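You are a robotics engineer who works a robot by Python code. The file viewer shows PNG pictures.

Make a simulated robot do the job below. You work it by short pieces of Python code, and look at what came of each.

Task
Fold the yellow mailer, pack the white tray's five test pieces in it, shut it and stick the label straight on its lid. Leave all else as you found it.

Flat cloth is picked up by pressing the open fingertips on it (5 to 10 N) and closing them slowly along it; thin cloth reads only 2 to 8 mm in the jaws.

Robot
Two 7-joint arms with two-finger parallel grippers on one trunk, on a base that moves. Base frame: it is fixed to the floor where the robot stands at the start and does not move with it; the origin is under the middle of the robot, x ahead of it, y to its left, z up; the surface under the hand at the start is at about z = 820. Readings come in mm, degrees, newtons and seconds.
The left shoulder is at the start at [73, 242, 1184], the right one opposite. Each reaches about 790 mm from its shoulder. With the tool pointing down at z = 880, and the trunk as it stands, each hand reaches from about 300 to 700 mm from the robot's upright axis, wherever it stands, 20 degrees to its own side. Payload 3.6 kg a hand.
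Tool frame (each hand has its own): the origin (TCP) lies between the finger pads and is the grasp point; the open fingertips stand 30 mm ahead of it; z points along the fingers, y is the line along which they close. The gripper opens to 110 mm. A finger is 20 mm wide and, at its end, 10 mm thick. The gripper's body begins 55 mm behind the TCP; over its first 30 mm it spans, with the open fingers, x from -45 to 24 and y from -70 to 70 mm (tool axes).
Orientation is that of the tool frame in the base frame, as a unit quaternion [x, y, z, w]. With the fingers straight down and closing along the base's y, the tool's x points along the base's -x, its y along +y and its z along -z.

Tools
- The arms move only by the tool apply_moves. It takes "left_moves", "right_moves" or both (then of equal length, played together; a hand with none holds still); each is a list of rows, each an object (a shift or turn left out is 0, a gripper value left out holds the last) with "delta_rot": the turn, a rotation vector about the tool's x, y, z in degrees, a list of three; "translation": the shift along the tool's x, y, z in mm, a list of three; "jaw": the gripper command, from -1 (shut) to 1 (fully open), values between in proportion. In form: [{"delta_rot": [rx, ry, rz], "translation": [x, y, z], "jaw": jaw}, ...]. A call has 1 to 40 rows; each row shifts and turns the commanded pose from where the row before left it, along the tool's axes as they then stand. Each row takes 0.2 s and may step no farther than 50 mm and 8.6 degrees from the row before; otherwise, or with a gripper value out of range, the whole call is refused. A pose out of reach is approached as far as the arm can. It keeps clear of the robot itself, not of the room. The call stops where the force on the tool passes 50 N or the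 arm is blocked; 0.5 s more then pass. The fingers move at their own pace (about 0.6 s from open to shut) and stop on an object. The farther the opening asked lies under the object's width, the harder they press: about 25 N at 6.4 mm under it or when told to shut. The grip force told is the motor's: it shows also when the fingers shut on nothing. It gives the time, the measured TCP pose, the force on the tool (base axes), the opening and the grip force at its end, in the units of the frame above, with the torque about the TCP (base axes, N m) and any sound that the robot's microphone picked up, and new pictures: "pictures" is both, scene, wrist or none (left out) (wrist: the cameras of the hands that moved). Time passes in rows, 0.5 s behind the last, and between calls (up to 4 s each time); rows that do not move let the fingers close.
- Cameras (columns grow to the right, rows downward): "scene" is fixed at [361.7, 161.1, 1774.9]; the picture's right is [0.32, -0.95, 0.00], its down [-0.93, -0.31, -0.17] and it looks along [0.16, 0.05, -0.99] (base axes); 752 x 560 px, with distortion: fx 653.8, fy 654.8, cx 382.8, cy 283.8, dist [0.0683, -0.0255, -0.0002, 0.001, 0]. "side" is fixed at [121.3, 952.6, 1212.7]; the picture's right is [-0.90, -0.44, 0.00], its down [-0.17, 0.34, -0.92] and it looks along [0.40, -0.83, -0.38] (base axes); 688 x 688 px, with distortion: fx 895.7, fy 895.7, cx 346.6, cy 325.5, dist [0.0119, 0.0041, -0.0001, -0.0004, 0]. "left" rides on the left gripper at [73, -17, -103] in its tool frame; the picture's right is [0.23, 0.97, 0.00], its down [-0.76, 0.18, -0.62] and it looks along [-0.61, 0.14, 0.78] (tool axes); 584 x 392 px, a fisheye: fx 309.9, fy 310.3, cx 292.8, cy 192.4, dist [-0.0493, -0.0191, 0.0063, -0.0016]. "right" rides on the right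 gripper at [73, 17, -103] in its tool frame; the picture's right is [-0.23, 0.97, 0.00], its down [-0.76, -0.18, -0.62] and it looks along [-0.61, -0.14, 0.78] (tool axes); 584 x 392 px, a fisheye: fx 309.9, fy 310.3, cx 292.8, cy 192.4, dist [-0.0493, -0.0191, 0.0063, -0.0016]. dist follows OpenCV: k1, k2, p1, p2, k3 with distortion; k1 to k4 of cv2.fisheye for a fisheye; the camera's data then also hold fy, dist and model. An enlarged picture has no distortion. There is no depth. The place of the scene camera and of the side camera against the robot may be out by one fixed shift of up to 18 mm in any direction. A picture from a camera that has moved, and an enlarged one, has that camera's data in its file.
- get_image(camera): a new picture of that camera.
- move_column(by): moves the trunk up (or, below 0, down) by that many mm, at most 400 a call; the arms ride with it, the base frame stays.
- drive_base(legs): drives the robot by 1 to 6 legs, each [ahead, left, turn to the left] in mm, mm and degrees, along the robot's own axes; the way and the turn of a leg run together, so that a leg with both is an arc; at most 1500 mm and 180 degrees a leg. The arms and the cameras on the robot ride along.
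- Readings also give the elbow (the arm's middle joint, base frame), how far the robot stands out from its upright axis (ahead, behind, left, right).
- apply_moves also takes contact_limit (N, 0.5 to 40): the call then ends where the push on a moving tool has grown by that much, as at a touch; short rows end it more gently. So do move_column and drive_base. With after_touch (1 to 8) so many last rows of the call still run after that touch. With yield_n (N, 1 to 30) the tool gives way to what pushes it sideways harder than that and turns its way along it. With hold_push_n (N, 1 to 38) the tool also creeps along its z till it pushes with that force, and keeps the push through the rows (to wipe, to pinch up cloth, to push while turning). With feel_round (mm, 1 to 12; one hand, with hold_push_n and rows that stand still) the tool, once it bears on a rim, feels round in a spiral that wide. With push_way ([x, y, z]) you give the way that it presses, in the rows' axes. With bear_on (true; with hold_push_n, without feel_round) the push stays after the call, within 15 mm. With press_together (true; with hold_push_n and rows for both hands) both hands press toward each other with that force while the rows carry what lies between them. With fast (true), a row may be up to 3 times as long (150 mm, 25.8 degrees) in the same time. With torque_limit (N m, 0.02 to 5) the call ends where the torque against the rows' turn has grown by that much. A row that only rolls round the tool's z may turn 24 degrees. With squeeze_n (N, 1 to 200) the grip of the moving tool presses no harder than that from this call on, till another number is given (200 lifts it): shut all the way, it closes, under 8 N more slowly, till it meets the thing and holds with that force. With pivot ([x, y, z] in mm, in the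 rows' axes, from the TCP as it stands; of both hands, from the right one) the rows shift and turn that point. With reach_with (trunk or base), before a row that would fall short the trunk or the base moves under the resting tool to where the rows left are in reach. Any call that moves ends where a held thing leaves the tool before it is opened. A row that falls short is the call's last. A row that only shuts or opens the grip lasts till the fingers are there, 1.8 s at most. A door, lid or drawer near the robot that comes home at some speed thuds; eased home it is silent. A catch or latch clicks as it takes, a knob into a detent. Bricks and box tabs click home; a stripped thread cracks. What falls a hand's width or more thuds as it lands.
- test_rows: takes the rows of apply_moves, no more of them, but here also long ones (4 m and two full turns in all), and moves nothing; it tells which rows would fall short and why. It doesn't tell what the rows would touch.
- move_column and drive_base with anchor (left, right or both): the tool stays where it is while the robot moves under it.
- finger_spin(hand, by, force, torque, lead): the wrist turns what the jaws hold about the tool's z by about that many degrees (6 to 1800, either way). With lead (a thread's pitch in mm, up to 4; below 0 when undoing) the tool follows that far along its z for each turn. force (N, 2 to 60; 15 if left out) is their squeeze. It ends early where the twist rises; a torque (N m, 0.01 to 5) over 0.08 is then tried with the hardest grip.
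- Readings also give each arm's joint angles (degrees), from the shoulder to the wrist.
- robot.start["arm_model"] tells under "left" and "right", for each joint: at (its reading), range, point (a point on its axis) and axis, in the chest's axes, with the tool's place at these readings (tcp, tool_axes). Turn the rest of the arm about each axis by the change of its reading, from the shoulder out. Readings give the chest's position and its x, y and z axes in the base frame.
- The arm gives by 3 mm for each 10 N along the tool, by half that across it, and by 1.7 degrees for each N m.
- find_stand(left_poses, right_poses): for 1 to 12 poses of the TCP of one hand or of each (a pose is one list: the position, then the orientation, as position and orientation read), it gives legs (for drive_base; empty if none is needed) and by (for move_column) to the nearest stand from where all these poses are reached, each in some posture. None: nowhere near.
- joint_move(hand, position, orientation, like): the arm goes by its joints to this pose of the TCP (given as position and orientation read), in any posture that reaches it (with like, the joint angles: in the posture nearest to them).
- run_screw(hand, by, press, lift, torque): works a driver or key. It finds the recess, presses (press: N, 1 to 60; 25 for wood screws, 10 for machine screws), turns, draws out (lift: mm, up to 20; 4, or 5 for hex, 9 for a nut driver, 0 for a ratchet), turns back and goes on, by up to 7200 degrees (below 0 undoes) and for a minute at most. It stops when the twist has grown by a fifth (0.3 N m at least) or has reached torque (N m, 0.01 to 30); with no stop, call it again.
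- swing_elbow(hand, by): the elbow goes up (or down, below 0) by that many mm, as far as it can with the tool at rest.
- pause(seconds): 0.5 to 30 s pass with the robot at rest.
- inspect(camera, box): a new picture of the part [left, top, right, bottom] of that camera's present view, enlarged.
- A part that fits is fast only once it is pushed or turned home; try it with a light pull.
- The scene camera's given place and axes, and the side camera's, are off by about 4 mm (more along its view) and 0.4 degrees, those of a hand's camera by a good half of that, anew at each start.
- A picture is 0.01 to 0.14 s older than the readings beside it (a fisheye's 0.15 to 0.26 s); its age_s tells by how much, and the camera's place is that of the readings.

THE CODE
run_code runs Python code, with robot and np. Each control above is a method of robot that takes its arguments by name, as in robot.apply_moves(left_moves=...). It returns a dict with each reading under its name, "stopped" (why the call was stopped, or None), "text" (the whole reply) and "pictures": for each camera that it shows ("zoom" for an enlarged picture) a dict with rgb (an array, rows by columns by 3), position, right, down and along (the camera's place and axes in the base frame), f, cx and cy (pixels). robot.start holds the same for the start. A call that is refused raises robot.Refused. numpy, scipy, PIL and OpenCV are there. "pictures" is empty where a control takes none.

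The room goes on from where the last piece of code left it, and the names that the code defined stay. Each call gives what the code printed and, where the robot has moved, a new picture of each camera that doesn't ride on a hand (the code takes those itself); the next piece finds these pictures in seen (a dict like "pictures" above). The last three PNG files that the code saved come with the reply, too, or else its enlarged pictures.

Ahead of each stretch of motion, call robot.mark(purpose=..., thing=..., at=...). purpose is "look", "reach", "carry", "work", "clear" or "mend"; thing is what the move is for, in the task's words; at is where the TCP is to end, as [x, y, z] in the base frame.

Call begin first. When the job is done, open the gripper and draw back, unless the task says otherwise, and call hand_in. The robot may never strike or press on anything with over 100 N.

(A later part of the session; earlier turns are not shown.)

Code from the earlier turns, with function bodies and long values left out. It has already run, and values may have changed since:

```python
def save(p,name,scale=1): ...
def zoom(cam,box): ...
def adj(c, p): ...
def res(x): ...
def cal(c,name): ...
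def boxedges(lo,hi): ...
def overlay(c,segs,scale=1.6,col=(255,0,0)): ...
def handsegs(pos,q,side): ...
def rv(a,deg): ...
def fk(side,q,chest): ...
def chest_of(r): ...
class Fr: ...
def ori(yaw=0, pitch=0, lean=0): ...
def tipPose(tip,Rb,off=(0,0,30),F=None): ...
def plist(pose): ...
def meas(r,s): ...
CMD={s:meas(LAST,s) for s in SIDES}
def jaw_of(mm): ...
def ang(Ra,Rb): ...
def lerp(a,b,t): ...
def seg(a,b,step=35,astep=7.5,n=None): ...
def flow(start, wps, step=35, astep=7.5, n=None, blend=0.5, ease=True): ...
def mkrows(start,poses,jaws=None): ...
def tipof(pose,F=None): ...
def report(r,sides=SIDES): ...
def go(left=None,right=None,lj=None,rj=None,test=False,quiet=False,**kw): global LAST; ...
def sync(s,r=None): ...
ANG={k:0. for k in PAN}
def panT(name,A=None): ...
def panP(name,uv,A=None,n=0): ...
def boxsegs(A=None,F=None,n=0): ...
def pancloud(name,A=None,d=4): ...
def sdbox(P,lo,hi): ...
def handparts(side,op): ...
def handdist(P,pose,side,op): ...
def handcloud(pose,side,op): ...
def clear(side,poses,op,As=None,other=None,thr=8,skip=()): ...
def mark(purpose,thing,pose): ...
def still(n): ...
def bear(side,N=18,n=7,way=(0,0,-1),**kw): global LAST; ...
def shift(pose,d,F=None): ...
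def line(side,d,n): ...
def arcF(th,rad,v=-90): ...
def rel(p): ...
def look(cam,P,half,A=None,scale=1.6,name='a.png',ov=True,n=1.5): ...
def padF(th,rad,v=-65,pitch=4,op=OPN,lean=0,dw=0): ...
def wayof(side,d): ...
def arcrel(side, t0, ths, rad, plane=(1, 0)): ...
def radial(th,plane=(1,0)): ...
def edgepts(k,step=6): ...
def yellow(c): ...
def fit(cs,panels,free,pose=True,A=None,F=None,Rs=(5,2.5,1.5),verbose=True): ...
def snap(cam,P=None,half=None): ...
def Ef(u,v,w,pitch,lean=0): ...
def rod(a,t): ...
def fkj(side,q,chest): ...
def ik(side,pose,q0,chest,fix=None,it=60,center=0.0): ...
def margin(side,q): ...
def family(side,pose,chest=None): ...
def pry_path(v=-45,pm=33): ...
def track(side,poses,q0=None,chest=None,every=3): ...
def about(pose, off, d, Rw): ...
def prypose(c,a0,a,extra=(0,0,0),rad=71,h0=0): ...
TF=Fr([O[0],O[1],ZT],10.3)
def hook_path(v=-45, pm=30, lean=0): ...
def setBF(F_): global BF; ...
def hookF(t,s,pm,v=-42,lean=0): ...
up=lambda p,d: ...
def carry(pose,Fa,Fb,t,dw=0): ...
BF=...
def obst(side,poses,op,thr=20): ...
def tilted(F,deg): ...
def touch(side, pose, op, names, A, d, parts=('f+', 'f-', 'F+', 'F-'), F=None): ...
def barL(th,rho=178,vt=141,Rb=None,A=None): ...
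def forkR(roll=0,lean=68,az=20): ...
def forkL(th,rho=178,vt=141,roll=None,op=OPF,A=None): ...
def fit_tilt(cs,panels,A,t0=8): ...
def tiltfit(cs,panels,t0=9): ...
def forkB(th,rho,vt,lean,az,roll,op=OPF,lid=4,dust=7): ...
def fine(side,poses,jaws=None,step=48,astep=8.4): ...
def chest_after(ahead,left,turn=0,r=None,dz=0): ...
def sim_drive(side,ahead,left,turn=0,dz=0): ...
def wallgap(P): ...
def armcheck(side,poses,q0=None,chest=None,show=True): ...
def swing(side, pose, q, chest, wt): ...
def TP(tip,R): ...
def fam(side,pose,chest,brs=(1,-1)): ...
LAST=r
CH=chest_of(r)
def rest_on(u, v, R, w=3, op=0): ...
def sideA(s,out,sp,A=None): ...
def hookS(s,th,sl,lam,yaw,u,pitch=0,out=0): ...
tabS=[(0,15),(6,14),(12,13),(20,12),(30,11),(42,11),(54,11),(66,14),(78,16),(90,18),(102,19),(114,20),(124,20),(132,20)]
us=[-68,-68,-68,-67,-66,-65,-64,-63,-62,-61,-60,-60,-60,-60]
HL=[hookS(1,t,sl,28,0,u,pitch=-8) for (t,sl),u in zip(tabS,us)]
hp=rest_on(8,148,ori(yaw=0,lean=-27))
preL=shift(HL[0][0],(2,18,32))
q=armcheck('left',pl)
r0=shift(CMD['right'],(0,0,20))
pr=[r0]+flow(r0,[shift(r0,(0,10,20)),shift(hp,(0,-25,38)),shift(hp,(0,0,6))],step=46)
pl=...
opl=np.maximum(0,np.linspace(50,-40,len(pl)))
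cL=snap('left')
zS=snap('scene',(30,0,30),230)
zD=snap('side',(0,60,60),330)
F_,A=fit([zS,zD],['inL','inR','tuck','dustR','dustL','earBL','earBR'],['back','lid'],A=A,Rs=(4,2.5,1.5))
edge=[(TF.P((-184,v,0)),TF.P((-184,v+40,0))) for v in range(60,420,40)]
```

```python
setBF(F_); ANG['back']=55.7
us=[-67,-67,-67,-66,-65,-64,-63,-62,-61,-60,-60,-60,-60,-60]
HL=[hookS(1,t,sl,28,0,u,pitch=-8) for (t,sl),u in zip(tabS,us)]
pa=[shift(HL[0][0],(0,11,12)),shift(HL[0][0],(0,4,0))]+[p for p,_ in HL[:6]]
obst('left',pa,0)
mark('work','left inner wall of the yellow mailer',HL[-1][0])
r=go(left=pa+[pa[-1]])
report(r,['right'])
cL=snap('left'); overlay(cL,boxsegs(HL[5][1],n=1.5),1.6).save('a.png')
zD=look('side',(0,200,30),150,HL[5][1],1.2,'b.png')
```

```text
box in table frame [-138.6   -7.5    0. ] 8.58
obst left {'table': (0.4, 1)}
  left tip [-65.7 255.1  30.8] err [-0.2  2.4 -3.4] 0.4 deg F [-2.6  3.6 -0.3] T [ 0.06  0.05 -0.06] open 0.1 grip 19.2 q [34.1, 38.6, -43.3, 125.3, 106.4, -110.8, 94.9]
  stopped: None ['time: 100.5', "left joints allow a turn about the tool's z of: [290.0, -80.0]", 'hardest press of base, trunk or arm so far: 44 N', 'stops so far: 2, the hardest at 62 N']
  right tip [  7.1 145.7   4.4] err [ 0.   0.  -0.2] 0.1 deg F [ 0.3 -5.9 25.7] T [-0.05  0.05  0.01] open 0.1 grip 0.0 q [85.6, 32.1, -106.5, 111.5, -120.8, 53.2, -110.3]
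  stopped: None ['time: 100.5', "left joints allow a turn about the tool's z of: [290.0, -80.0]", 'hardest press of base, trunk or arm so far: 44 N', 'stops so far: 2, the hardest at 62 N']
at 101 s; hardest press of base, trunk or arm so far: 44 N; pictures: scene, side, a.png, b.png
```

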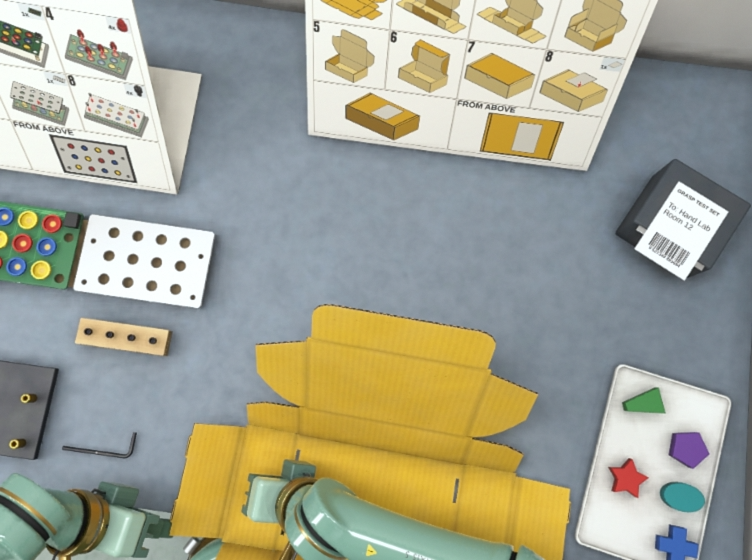

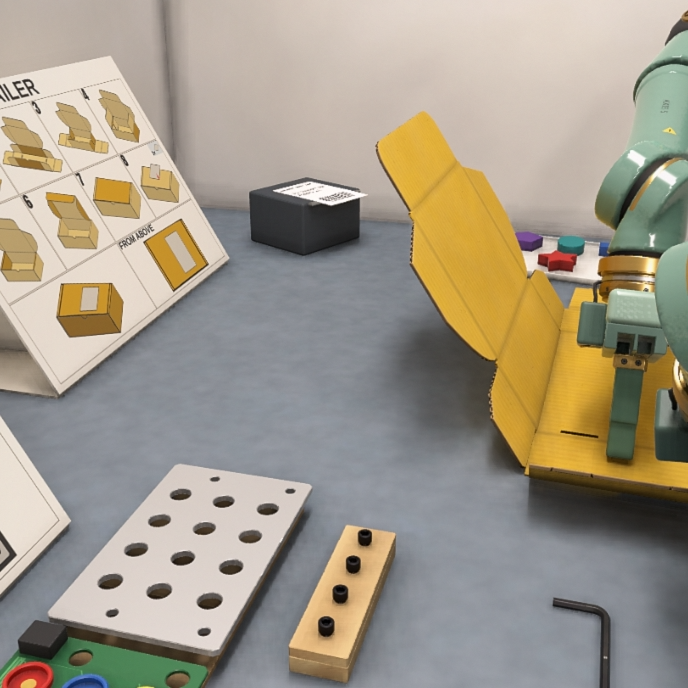

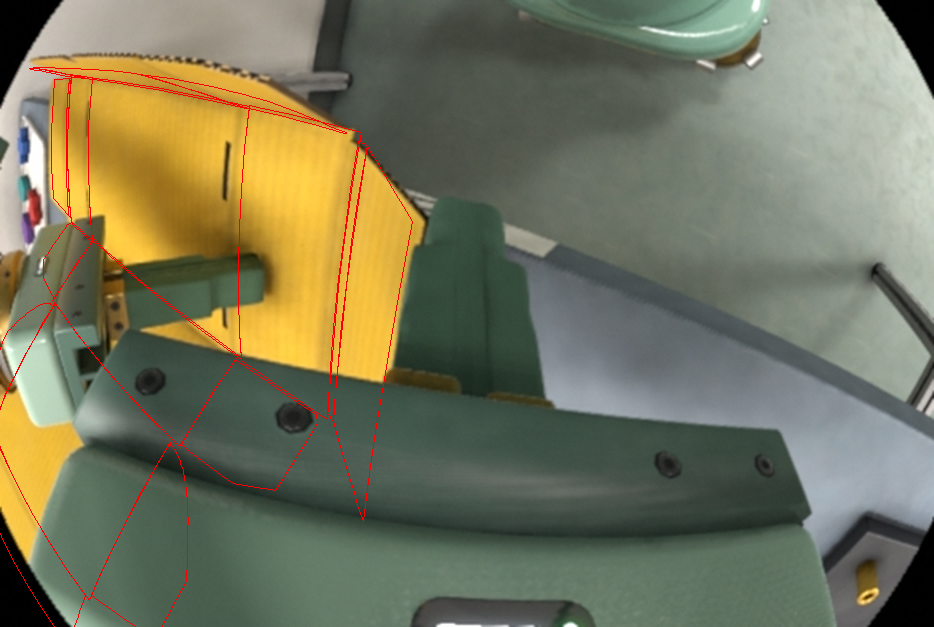

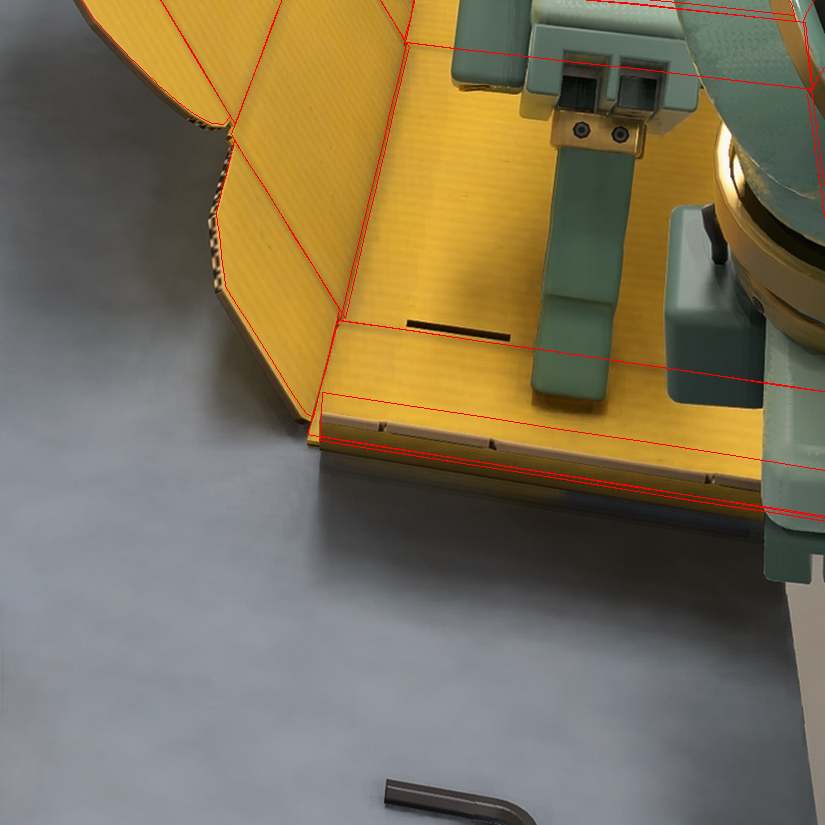

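```python
tab3=[(52,16),(64,16),(76,18),(88,19),(100,20),(112,20),(123,20),(133,20)]
H2=[hookS(1,t,sl,28,0,-64,pitch=-8) for (t,sl) in tab3]
clear('left',[p for p,_ in H2],0,[a for _,a in H2],other=(CMD['right'],0),thr=8)
clear('right',[CMD['right']]*len(H2),0,[a for _,a in H2],thr=12,skip=('outL',))
pa=[p for p,_ in H2]
r=go(left=pa+[pa[-1]])
report(r,['right'])
cL=snap('left'); overlay(cL,boxsegs(H2[-1][1],n=1.5),1.6).save('a.png')
zD=look('side',(0,180,30),150,H2[-1][1],1.2,'b.png')
cR=snap('right'); overlay(cR,boxsegs(H2[-1][1],n=1.5),1.6).save('c.png')
```

```text
clear left {('inL', 'f-'): (0.0, 0), ('inL', 'F-'): (4.7, 2), 'hand': (22.6, 7), ('inL', 'f+'): (3.5, 7)}
clear right {'table': (-0.1, 0), ('inL', 'F+'): (8.8, 7)}
  left tip [-62.7 172.6  38.8] err [ 1.1  1.3 -1.6] 0.6 deg F [0.5 2.6 0.4] T [0.09 0.02 0.02] open 0.1 grip 19.5 q [40.0, 25.2, -51.8, 121.1, 100.8, -113.8, 105.6]
  stopped: None ['time: 102.6', "left joints allow a turn about the tool's z of: [290.0, -70.0]", 'hardest press of base, trunk or arm so far: 44 N', 'stops so far: 2, the hardest at 62 N']
  right tip [  7.1 145.8   4.3] err [ 0.   0.  -0.3] 0.2 deg F [-0.8 -5.  25.8] T [-0.01  0.    0.  ] open 0.1 grip 0.1 q [85.5, 32.0, -106.5, 111.4, -120.7, 53.1, -110.3]
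  stopped: None ['time: 102.6', "left joints allow a turn about the tool's z of: [290.0, -70.0]", 'hardest press of base, trunk or arm so far: 44 N', 'stops so far: 2, the hardest at 62 N']
at 103 s; hardest press of base, trunk or arm so far: 44 N; pictures: scene, side, a.png, b.png, c.png
```

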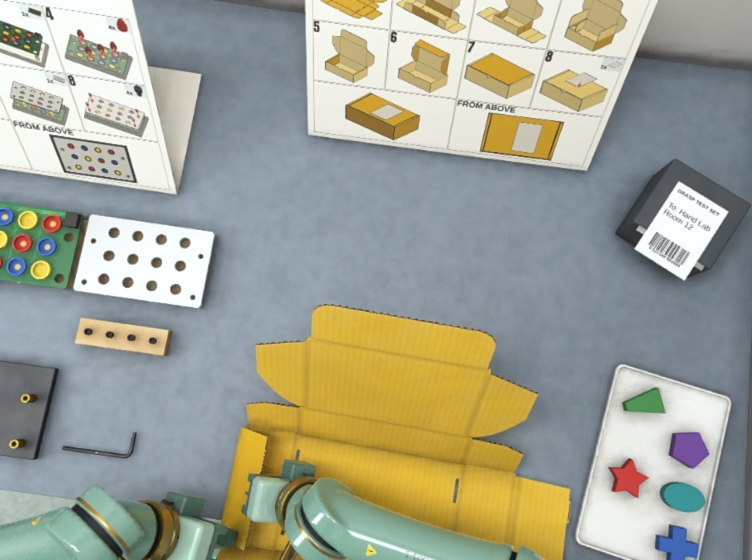

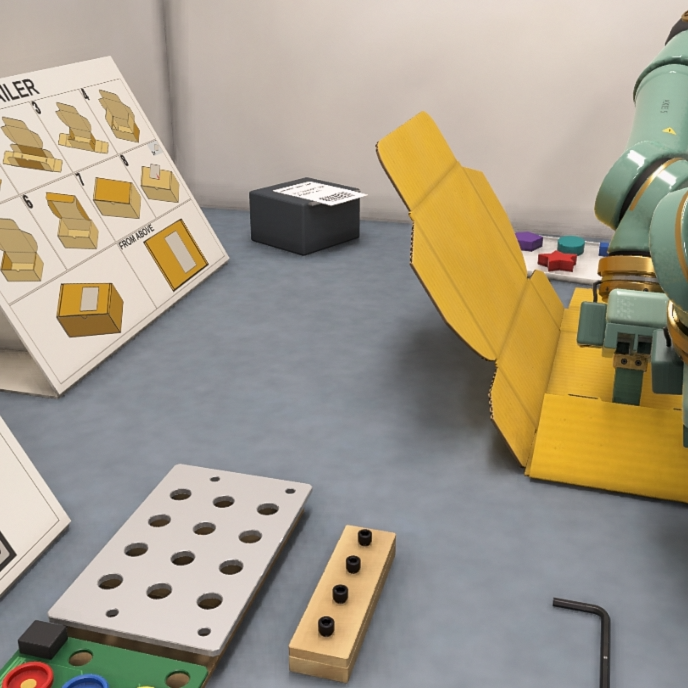

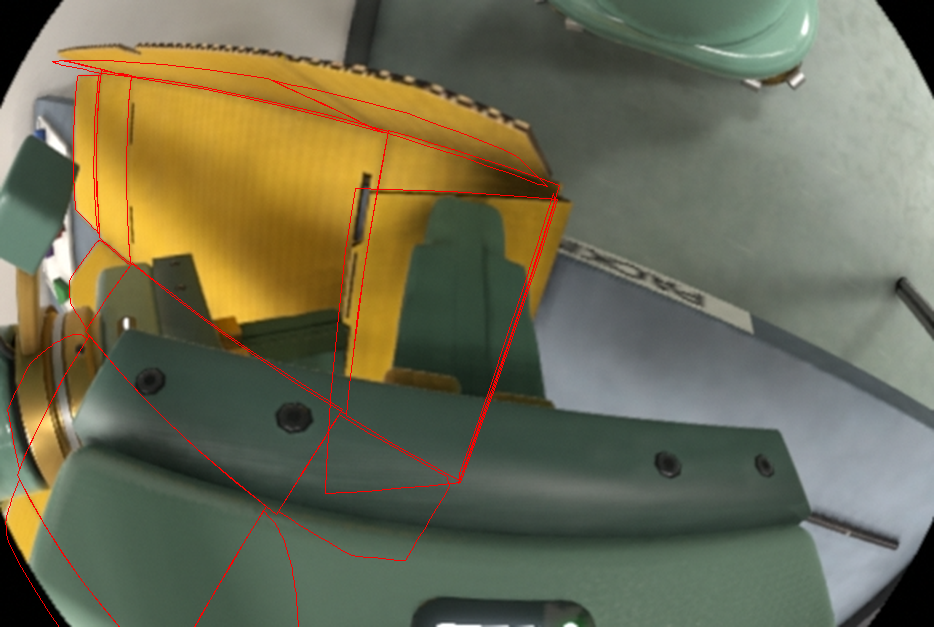

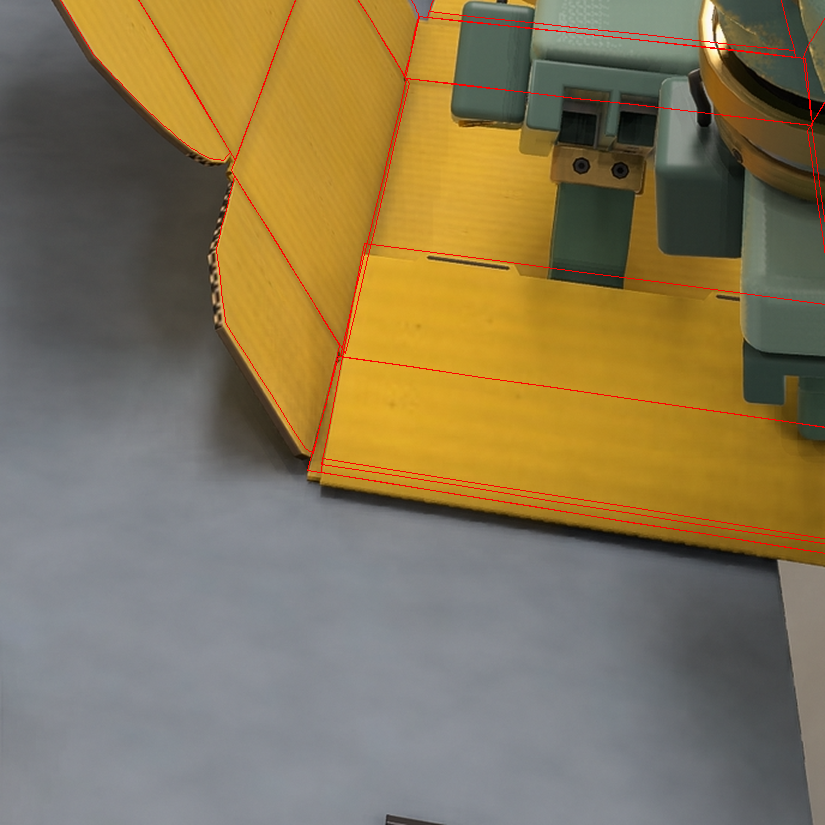

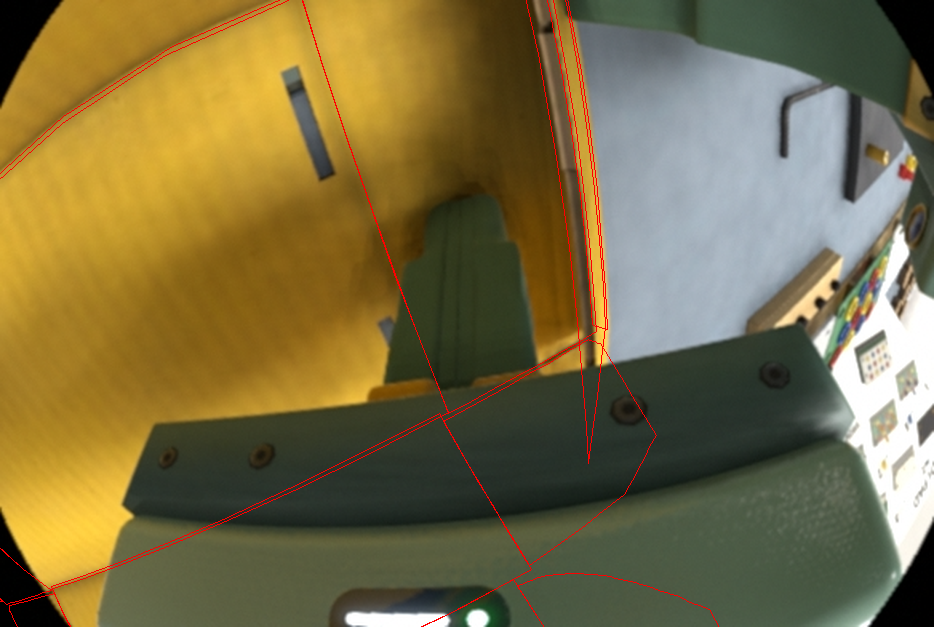

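```python
z=cal(zoom('left',[300,85,400,152]),'left'); 
A=dict(ANG,spL=30,inL=101)
zS=snap('scene',(0,170,30),110); zD=snap('side',(0,180,30),150)
F_,A=fit([zS,zD],['outL','spL','inL','earBL'],['spL','inL'],A=A,pose=False,Rs=(4,2.5,1.5))
overlay(z,boxsegs(A,n=0),1.5).save('a.png'); save(z,'b.png',1.5)
overlay(zD,boxsegs(A,n=-1.5),1.3).save('c.png')
```

```text
fit n {'outL': 3, 'spL': 0, 'inL': 16, 'earBL': 38} med 0.18 d  {'spL': np.float64(50.0), 'inL': np.float64(82.6)} yaw 8.58
at 103 s; hardest press of base, trunk or arm so far: 44 N; pictures: a.png, b.png, c.png
```

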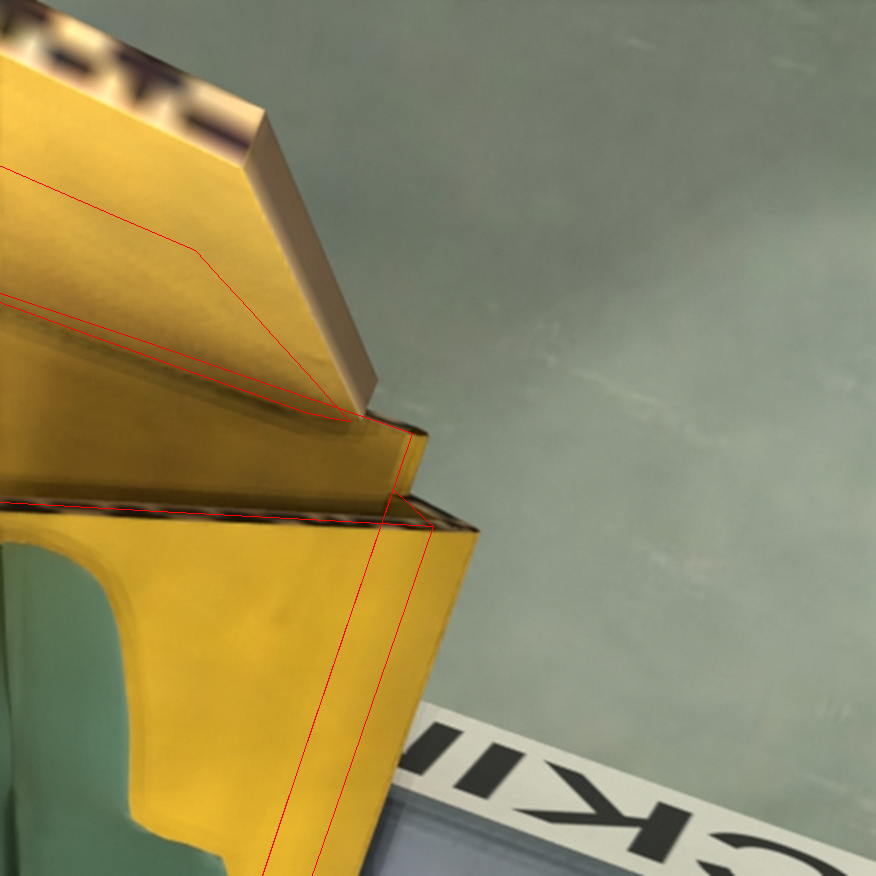

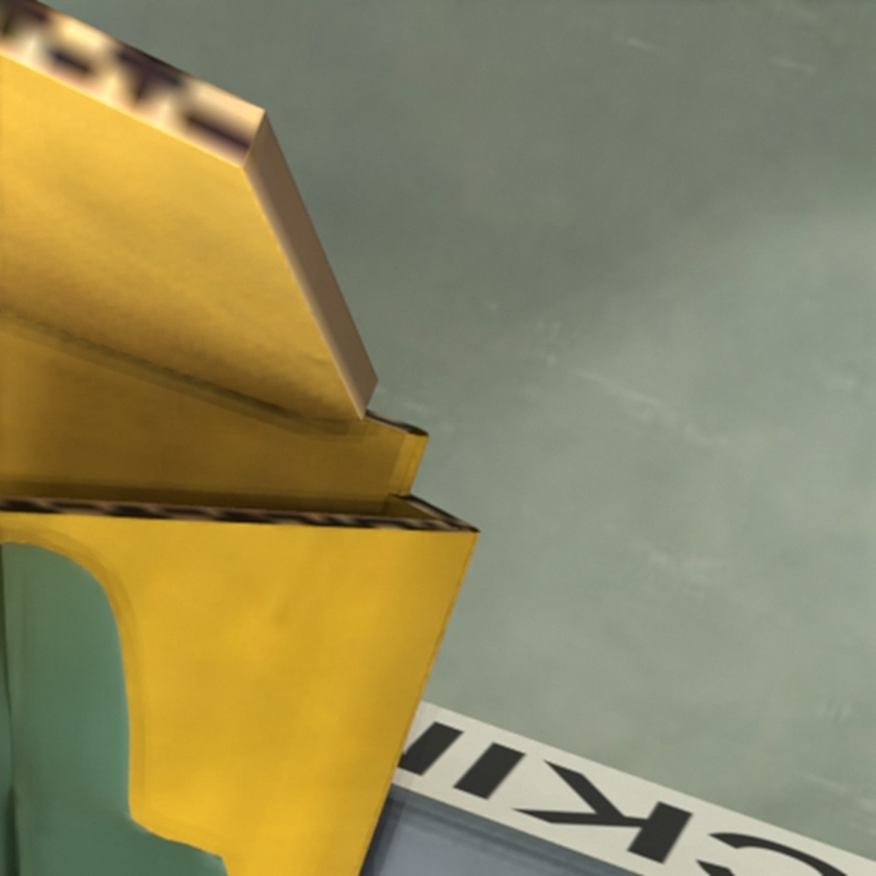

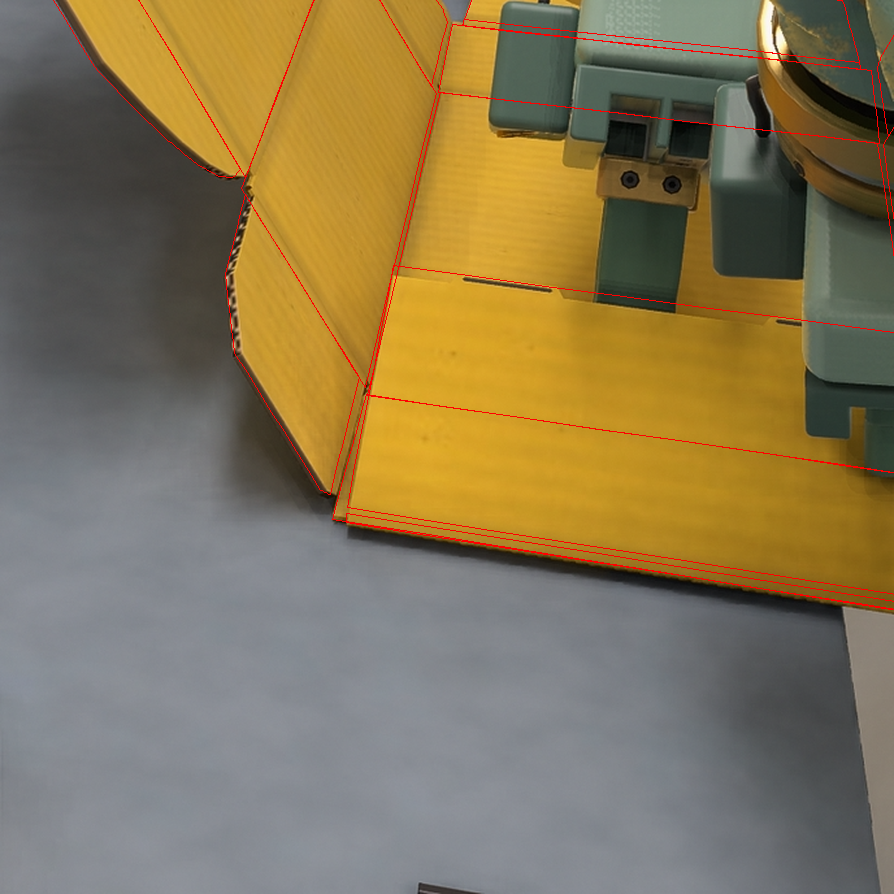

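```python
ANG.update(spL=20,inL=36,front=68)
usR=[-62,-62,-62,-62,-61,-61]
tabR=[(0,18),(6,17),(12,16),(20,15),(30,14),(41,14),(52,16),(64,16),(76,18),(88,19),(100,20),(112,20),(123,20),(133,20)]
best=None
for yw,lam,pt in ((-90,26,0),(-80,26,0),(-45,26,0),(-20,26,0),(0,26,0)):
    HR=[hookS(-1,t,sl,lam,yw,-61,pitch=pt) for t,sl in tabR]
    preR=shift(HR[0][0],(0,-16,38))
    r0=shift(CMD['right'],(0,-2,14))
    pr=[r0]+flow(r0,[shift(r0,(0,-20,30)),lerp(shift(r0,(0,0,45)),shift(preR,(66,0,45)),0.9),preR],step=46)
    print('yaw',yw); q=armcheck('right',pr); armcheck('right',[p for p,_ in HR],q)
    for (u,v,yl,ln) in ((12,-148,0,27),(12,-148,-30,27)):
        hpL=rest_on(u,v,ori(yaw=yl,lean=ln))
        clear('left',[hpL]*len(HR),0,[a for _,a in HR],other=([p for p,_ in HR],0),thr=10,skip=('outR',))
for (u,v,yl,ln) in ((12,-148,0,27),(12,-148,-30,27)):
    hpL=rest_on(u,v,ori(yaw=yl,lean=ln))
    armcheck('left',flow(CMD['left'],[shift(CMD['left'],(20,20,60)),shift(hpL,(0,30,60)),hpL]))
```

```text
yaw -90
arm right wall gap 31 table gap 162 joint margin 22 err 0.000 end q [  77.   95.  -99.  105.  -85.   68. -112.] elbow TF [-461. -403.  360.]
arm right wall gap 37 table gap 127 joint margin 20 err 0.000 end q [ 68.  91. -87. 124. -97.  63. -83.] elbow TF [-439. -402.  354.]
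clear left {'table': (3.0, 0), 'hand': (33.1, 13), ('inR', 'F-'): (5.2, 13)}
clear left {'table': (3.0, 0), 'hand': (29.9, 13), ('inR', 'F-'): (1.0, 13)}
yaw -80
arm right wall gap 31 table gap 162 joint margin 22 err 0.000 end q [  78.   95. -100.  104.  -85.   69. -123.] elbow TF [-461. -403.  359.]
arm right wall gap 36 table gap 126 joint margin 21 err 0.000 end q [ 69.  91. -87. 123. -96.  63. -93.] elbow TF [-439. -402.  354.]
clear left {'table': (3.0, 0), 'hand': (28.5, 13), ('inR', 'F-'): (5.2, 13)}
clear left {'table': (3.0, 0), 'hand': (28.2, 13), ('inR', 'F-'): (1.0, 13)}
yaw -45
arm right wall gap 30 table gap 162 joint margin 14 err 0.000 end q [  81.   95. -102.  104.  -85.   69. -158.] elbow TF [-461. -403.  358.]
arm right wall gap 36 table gap 125 joint margin 17 err 0.000 end q [  71.   91.  -89.  123.  -96.   63. -129.] elbow TF [-440. -402.  354.]
clear left {'table': (3.0, 0), 'hand': (27.8, 13), ('inR', 'F-'): (5.2, 13)}
clear left {'table': (3.0, 0), 'hand': (31.5, 13), ('inR', 'F-'): (1.0, 13)}
yaw -20
arm right wall gap 30 table gap 162 joint margin -7 err 0.000 end q [  82.   95. -104.  104.  -85.   69.  177.] elbow TF [-462. -403.  358.]
arm right wall gap 36 table gap 126 joint margin -8 err 0.000 end q [  71.   91.  -90.  123.  -96.   63. -153.] elbow TF [-440. -402.  354.]
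clear left {'table': (3.0, 0), 'hand': (24.3, 13), ('inR', 'F-'): (5.2, 13)}
clear left {'table': (3.0, 0), 'hand': (27.8, 13), ('inR', 'F-'): (1.0, 13)}
yaw 0
arm right wall gap 31 table gap 162 joint margin -5 err 0.000 end q [  83.   96. -104.  105.  -85.   69.  158.] elbow TF [-462. -403.  357.]
arm right wall gap 37 table gap 127 joint margin -8 err 0.000 end q [  72.   91.  -90.  124.  -97.   63. -173.] elbow TF [-439. -402.  354.]
clear left {'table': (3.0, 0), 'hand': (28.9, 13), ('inR', 'F-'): (5.2, 13)}
clear left {'table': (3.0, 0), 'hand': (29.0, 13), ('inR', 'F-'): (1.0, 13)}
arm left  table gap 98 joint margin -9 err 0.000 end q [ 64. -32. -74.  42.  78. -76.  87.] elbow TF [-247.  207.  228.]
arm left  table gap 98 joint margin -9 err 0.000 end q [ 64. -32. -74.  42.  78. -76.  57.] elbow TF [-247.  207.  228.]
at 103 s; hardest press of base, trunk or arm so far: 44 N; pictures: none, as the robot has not moved
```

```python
for ln,pt in ((27,0),(27,15),(20,15)):
    hpL=rest_on(12,-148,ori(yaw=0,lean=ln,pitch=pt))
    pl=flow(CMD['left'],[shift(CMD['left'],(20,20,60)),shift(hpL,(0,30,60)),hpL],step=46)
    t=robot.test_rows(left_moves=mkrows(CMD['left'],pl,None)); print(ln,pt,t['text'])
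    armcheck('left',pl)
```

```text
27 0 left hand would fall short: row 4, 5, 6, 7, 8, 9, 10, 11 (row 4: the arm would meet the other arm; short by 16.0 mm and 0.0 degrees; no clear posture reaches the last pose from here; it does with the base -71.0 mm ahead and -71.0 to the left and the trunk moved by -150.0; with reach_with the robot looks for a place from which the rows are in reach)
arm left  table gap 99 joint margin -9 err 0.000 end q [ 63. -32. -72.  42.  76. -77.  86.] elbow TF [-250.  206.  226.]
27 15 left hand would fall short: row 4, 5, 6, 7, 8, 9, 10, 11 (row 4: the arm would meet the other arm; short by 16.0 mm and 1.0 degrees; no clear posture reaches the last pose from here; it does with the base 71.0 mm ahead and -71.0 to the left; with reach_with the robot looks for a place from which the rows are in reach)
arm left  table gap 99 joint margin -5 err 0.000 end q [ 59. -28. -79.  58.  55. -77. 106.] elbow TF [-254.  224.  199.]
20 15 left hand would fall short: row 4, 5, 6, 7, 8, 9, 10, 11 (row 4: the arm would meet the other arm; short by 20.0 mm and 2.0 degrees; no clear posture reaches the last pose from here; it does with the base 71.0 mm ahead and -71.0 to the left; with reach_with the robot looks for a place from which the rows are in reach)
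arm left  table gap 99 joint margin -10 err 0.000 end q [ 63. -33. -82.  49.  61. -81. 106.] elbow TF [-257.  199.  225.]
at 103 s; hardest press of base, trunk or arm so far: 44 N; pictures: scene, side
```

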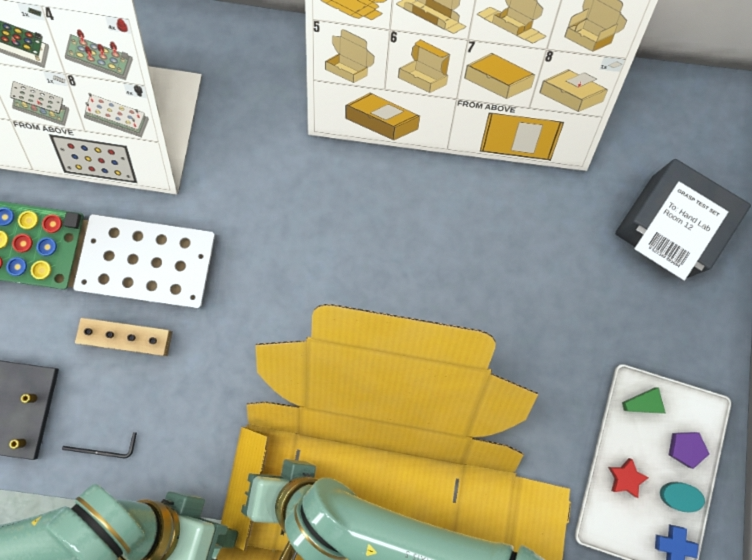

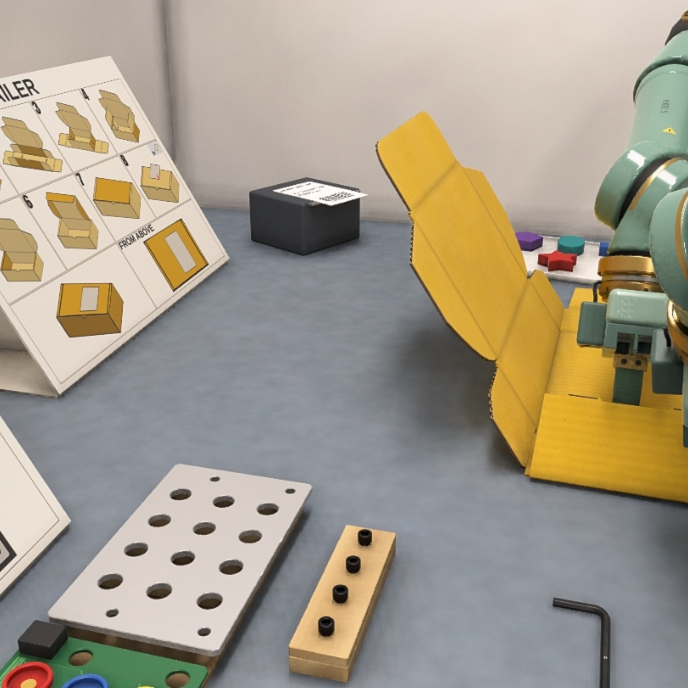

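```python
tabR=[(0,18),(6,17),(12,16),(20,15),(30,14),(41,14),(52,16),(64,16),(76,18),(88,19),(100,20),(112,20),(123,20),(133,20)]
HR=[hookS(-1,t,sl,26,-90,-61) for t,sl in tabR]
preR=shift(HR[0][0],(0,-16,38))
r0=shift(CMD['right'],(0,-2,14))
pr=[r0]+flow(r0,[shift(r0,(0,-20,30)),lerp(shift(r0,(0,0,45)),shift(preR,(66,0,45)),0.9),preR],step=46)
for ln,pt,yl in ((27,0,0),(27,12,0),(27,20,0)):
    hpL=rest_on(12,-148,ori(yaw=yl,lean=ln,pitch=pt))
    pl=[CMD['left']]*3+flow(CMD['left'],[shift(CMD['left'],(20,20,60)),shift(hpL,(0,30,60)),hpL],step=46)
    t=go(left=pl,right=pr,test=True)
    fam('left',hpL,CH,(-1,))
```

```text
test 16 rows: left hand would fall short: row 13, 14 (row 13: joint 2 at its end (1 is at the shoulder); short by 17.0 mm and 0.0 degrees; no clear posture reaches the last pose from here; it does with the base -71.0 mm ahead and -71.0 to the left and the trunk moved by -150.0; with reach_with the robot looks for a place from which the rows are in reach)
    br -1 
test 16 rows: left hand would fall short: row 13, 14 (row 13: joint 2 at its end (1 is at the shoulder); short by 6.0 mm and 0.0 degrees; no clear posture reaches the last pose from here; it does with the base 71.0 mm ahead and -71.0 to the left; with reach_with the robot looks for a place from which the rows are in reach)
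    br -1 -95:w245 g999 m-4 | -75:w197 g999 m-5
test 16 rows: left hand would fall short: row 13, 14 (row 13: joint 2 at its end (1 is at the shoulder); short by 7.0 mm and 0.0 degrees; no clear posture reaches the last pose from here; it does with the base 71.0 mm ahead and -71.0 to the left; with reach_with the robot looks for a place from which the rows are in reach)
    br -1 -95:w232 g999 m-4 | -75:w179 g999 m-5
at 103 s; hardest press of base, trunk or arm so far: 44 N; pictures: scene, side
```

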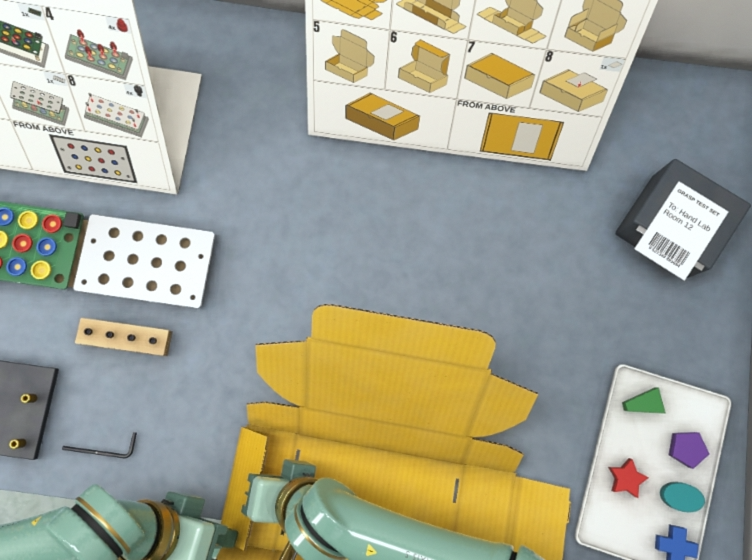

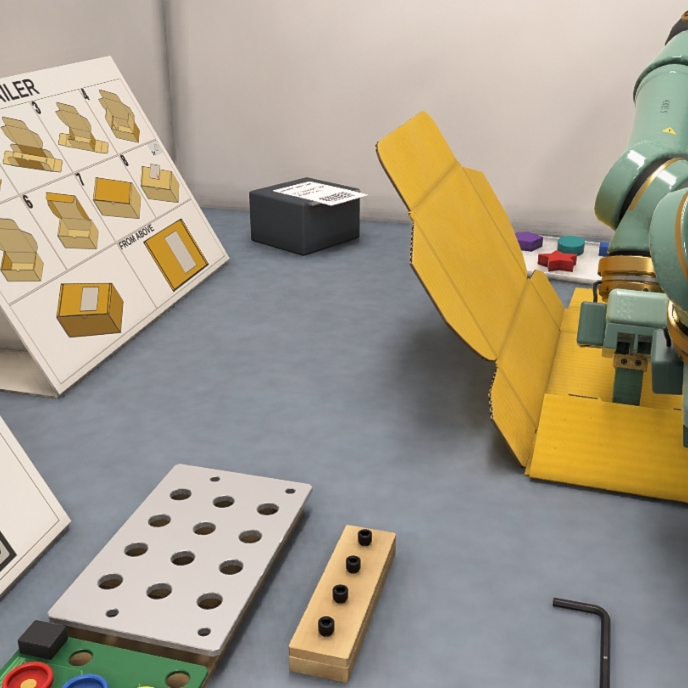

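```python
def bearsync(side):
    # after bear_on the commanded pose lies deeper than the reading
    m=meas(LAST,side); f=np.array(LAST[side+'_ft_force'],float); fz=m[1]@(m[1].T@f*np.array([0.15,0.15,0.3]))
    CMD[side]=(m[0]-fz*1.1,m[1]); return m
ANG.update(spL=19,inL=37,front=68)
BF0=BF; BF2=Fr(BF.o+TF.R[:,1]*75,BF.yaw)
ease=[hookS(1,t,sl,28,0,-64,pitch=-8)[0] for t,sl in ((112,19),(92,16),(74,10))]
Rp=ori(yaw=0,lean=16,pitch=0)
inn=tipPose((48,192,26),Rp); con=touch('left',inn,0,['inL'],ANG,(0,1,0)); print('contact',tipof(con))
end=(con[0]+TF.R[:,1]*77,con[1])
over=tipPose((-30,226,84),ori(lean=24,pitch=-5))
wl=ease+[over,tipPose((36,196,66),ori(lean=18)),shift(con,(0,-7,0))]
p1=flow(CMD['left'],wl,step=30,blend=0.4)
p2=seg(p1[-1],end,n=5)
def tp2(tip,R): return tipPose(tip,R,F=BF2)
BF=BF2
hpL=rest_on(12,-148,ori(yaw=0,lean=27,pitch=4))
HR=[hookS(-1,t,sl,26,-90,-61) for t,sl in tabR]; preR=shift(HR[0][0],(0,-16,42))
p3=flow(p2[-1],[shift(p2[-1],(-8,-45,18)),shift(hpL,(0,30,42)),shift(hpL,(0,0,12))],step=47)
clear('left',p3,0,thr=10)
BF=BF0
pl=p1+p2+p3
m=bearsync('right'); print('right cmd',tipof(CMD['right']).round(1))
r0=shift(m,(0,-2,14))
pr=[CMD['right']]*3+[r0]+flow(r0,[shift(r0,(0,-20,30)),lerp(shift(r0,(0,0,45)),shift(preR,(66,0,45)),0.88),preR],step=36)
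pr=pr+[pr[-1]]*(len(pl)-len(pr))
print(len(p1),len(p2),len(p3),[tipof(p).round(0) for p in p1])
clear('left',p1[4:],0,thr=10,other=(pr[4:],0)); clear('left',pl,0,thr=-50,other=(pr,0)); clear('right',pr[3:14],0,thr=10)
obst('left',pl,0); q=armcheck('left',pl); q=armcheck('right',pr)
go(left=pl,right=pr,test=True);
```

```text
contact [ 48.        199.2012201  26.       ]
clear left {}
right cmd [  7.2 148.5  -3.7]
8 5 9 [array([-64., 184.,  47.]), array([-64., 212.,  55.]), array([-47., 224.,  70.]), array([-21., 222.,  81.]), array([  5., 210.,  74.]), array([ 31., 198.,  65.]), array([ 44., 194.,  40.]), array([ 48., 192.,  26.])]
clear left {'hand': (57.3, 0), ('inL', 'f+'): (5.6, 3), ('inL', 'F+'): (8.5, 3)}
clear left {'hand': (37.6, 0)}
clear right {}
obst left {'table': (15.0, 21)}
arm left  table gap 101 joint margin 10 err 0.000 end q [ 60. -13. -74.  75.  74. -87. 103.] elbow TF [-221.  296.  185.]
arm right wall gap 37 table gap 140 joint margin 22 err 0.000 end q [ 73.  93. -95. 117. -92.  62. -93.] elbow TF [-449. -403.  356.]
test 22 rows: every row is in reach
at 103 s; hardest press of base, trunk or arm so far: 44 N; pictures: scene, side
```

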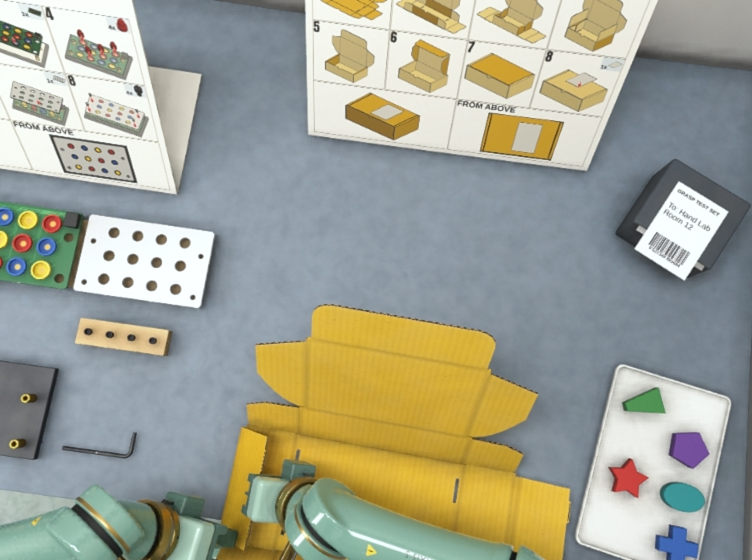

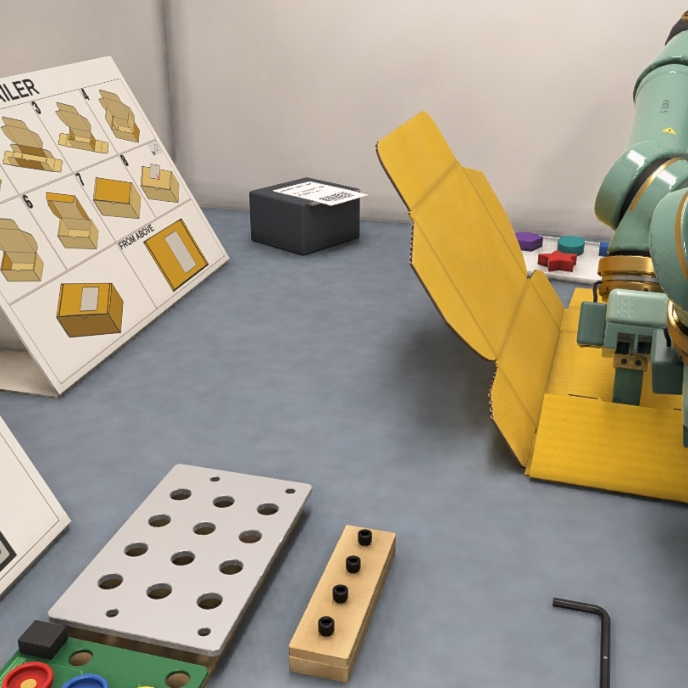

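```python
pl=p1+p2
pr=[CMD['right']]*3+[r0]+flow(r0,[shift(r0,(0,-20,30)),lerp(shift(r0,(0,0,45)),shift(preR,(66,0,45)),0.88),shift(preR,(0,0,6))],step=44)
print(len(pl),len(pr))
if len(pr)>len(pl): pl=p1+seg(p1[-1],end,n=len(pr)-len(p1))
mark('work','yellow mailer',end)
r=go(left=pl,right=pr)
sync('left'); sync('right')
A=dict(ANG); zS=snap('scene',(30,75,30),250); zD=snap('side',(0,130,60),330)
F_,A=fit([zS,zD],['outL','inL','inR','outR','tuck','dustR','dustL','earBL','earBR'],['back','lid','inL'],A=A,F=BF2,Rs=(12,7,4,2.5,1.5))
print(TF.inv(F_.o))
overlay(zS,boxsegs(A,F_,n=1.5),1.4).save('a.png'); overlay(zD,boxsegs(A,F_,n=1.5),1.4).save('b.png')
```

```text
13 19
  left tip [ 47.2 277.7  25. ] err [ 1.5  1.7 -1. ] 0.4 deg F [-0.6 -0.3  0.9] T [ 0.04  0.04 -0.01] open 0.1 grip 19.6 q [47.3, 31.6, -47.5, 107.8, 100.8, -117.8, 93.2]
  right tip [ -64.9 -212.1   26.6] err [-1.5 -3.1 -0.3] 0.9 deg F [-0.1 -0.7 -0.6] T [ 0.02 -0.01  0.01] open 0.1 grip 0.1 q [82.3, 94.7, -102.7, 118.7, -93.5, 64.4, -92.5]
  stopped: None ['time: 106.9', "left joints allow a turn about the tool's z of: [280.0, -80.0]", "right joints allow a turn about the tool's z of: [260.0, -80.0]", 'hardest press of base, trunk or arm so far: 44 N', 'stops so far: 2, the hardest at 62 N']
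fit n {'outL': 1, 'inL': 29, 'inR': 20, 'outR': 1, 'tuck': 96, 'dustR': 52, 'dustL': 60, 'earBL': 37, 'earBR': 18} med 0.34 d [-0.03 -3.68  0.22] {'back': np.float64(53.8), 'lid': np.float64(0.8), 'inL': np.float64(23.7)} yaw 8.80
[-138.76798645   63.87365735    0.        ]
at 107 s; hardest press of base, trunk or arm so far: 44 N; pictures: scene, side, a.png, b.png
```

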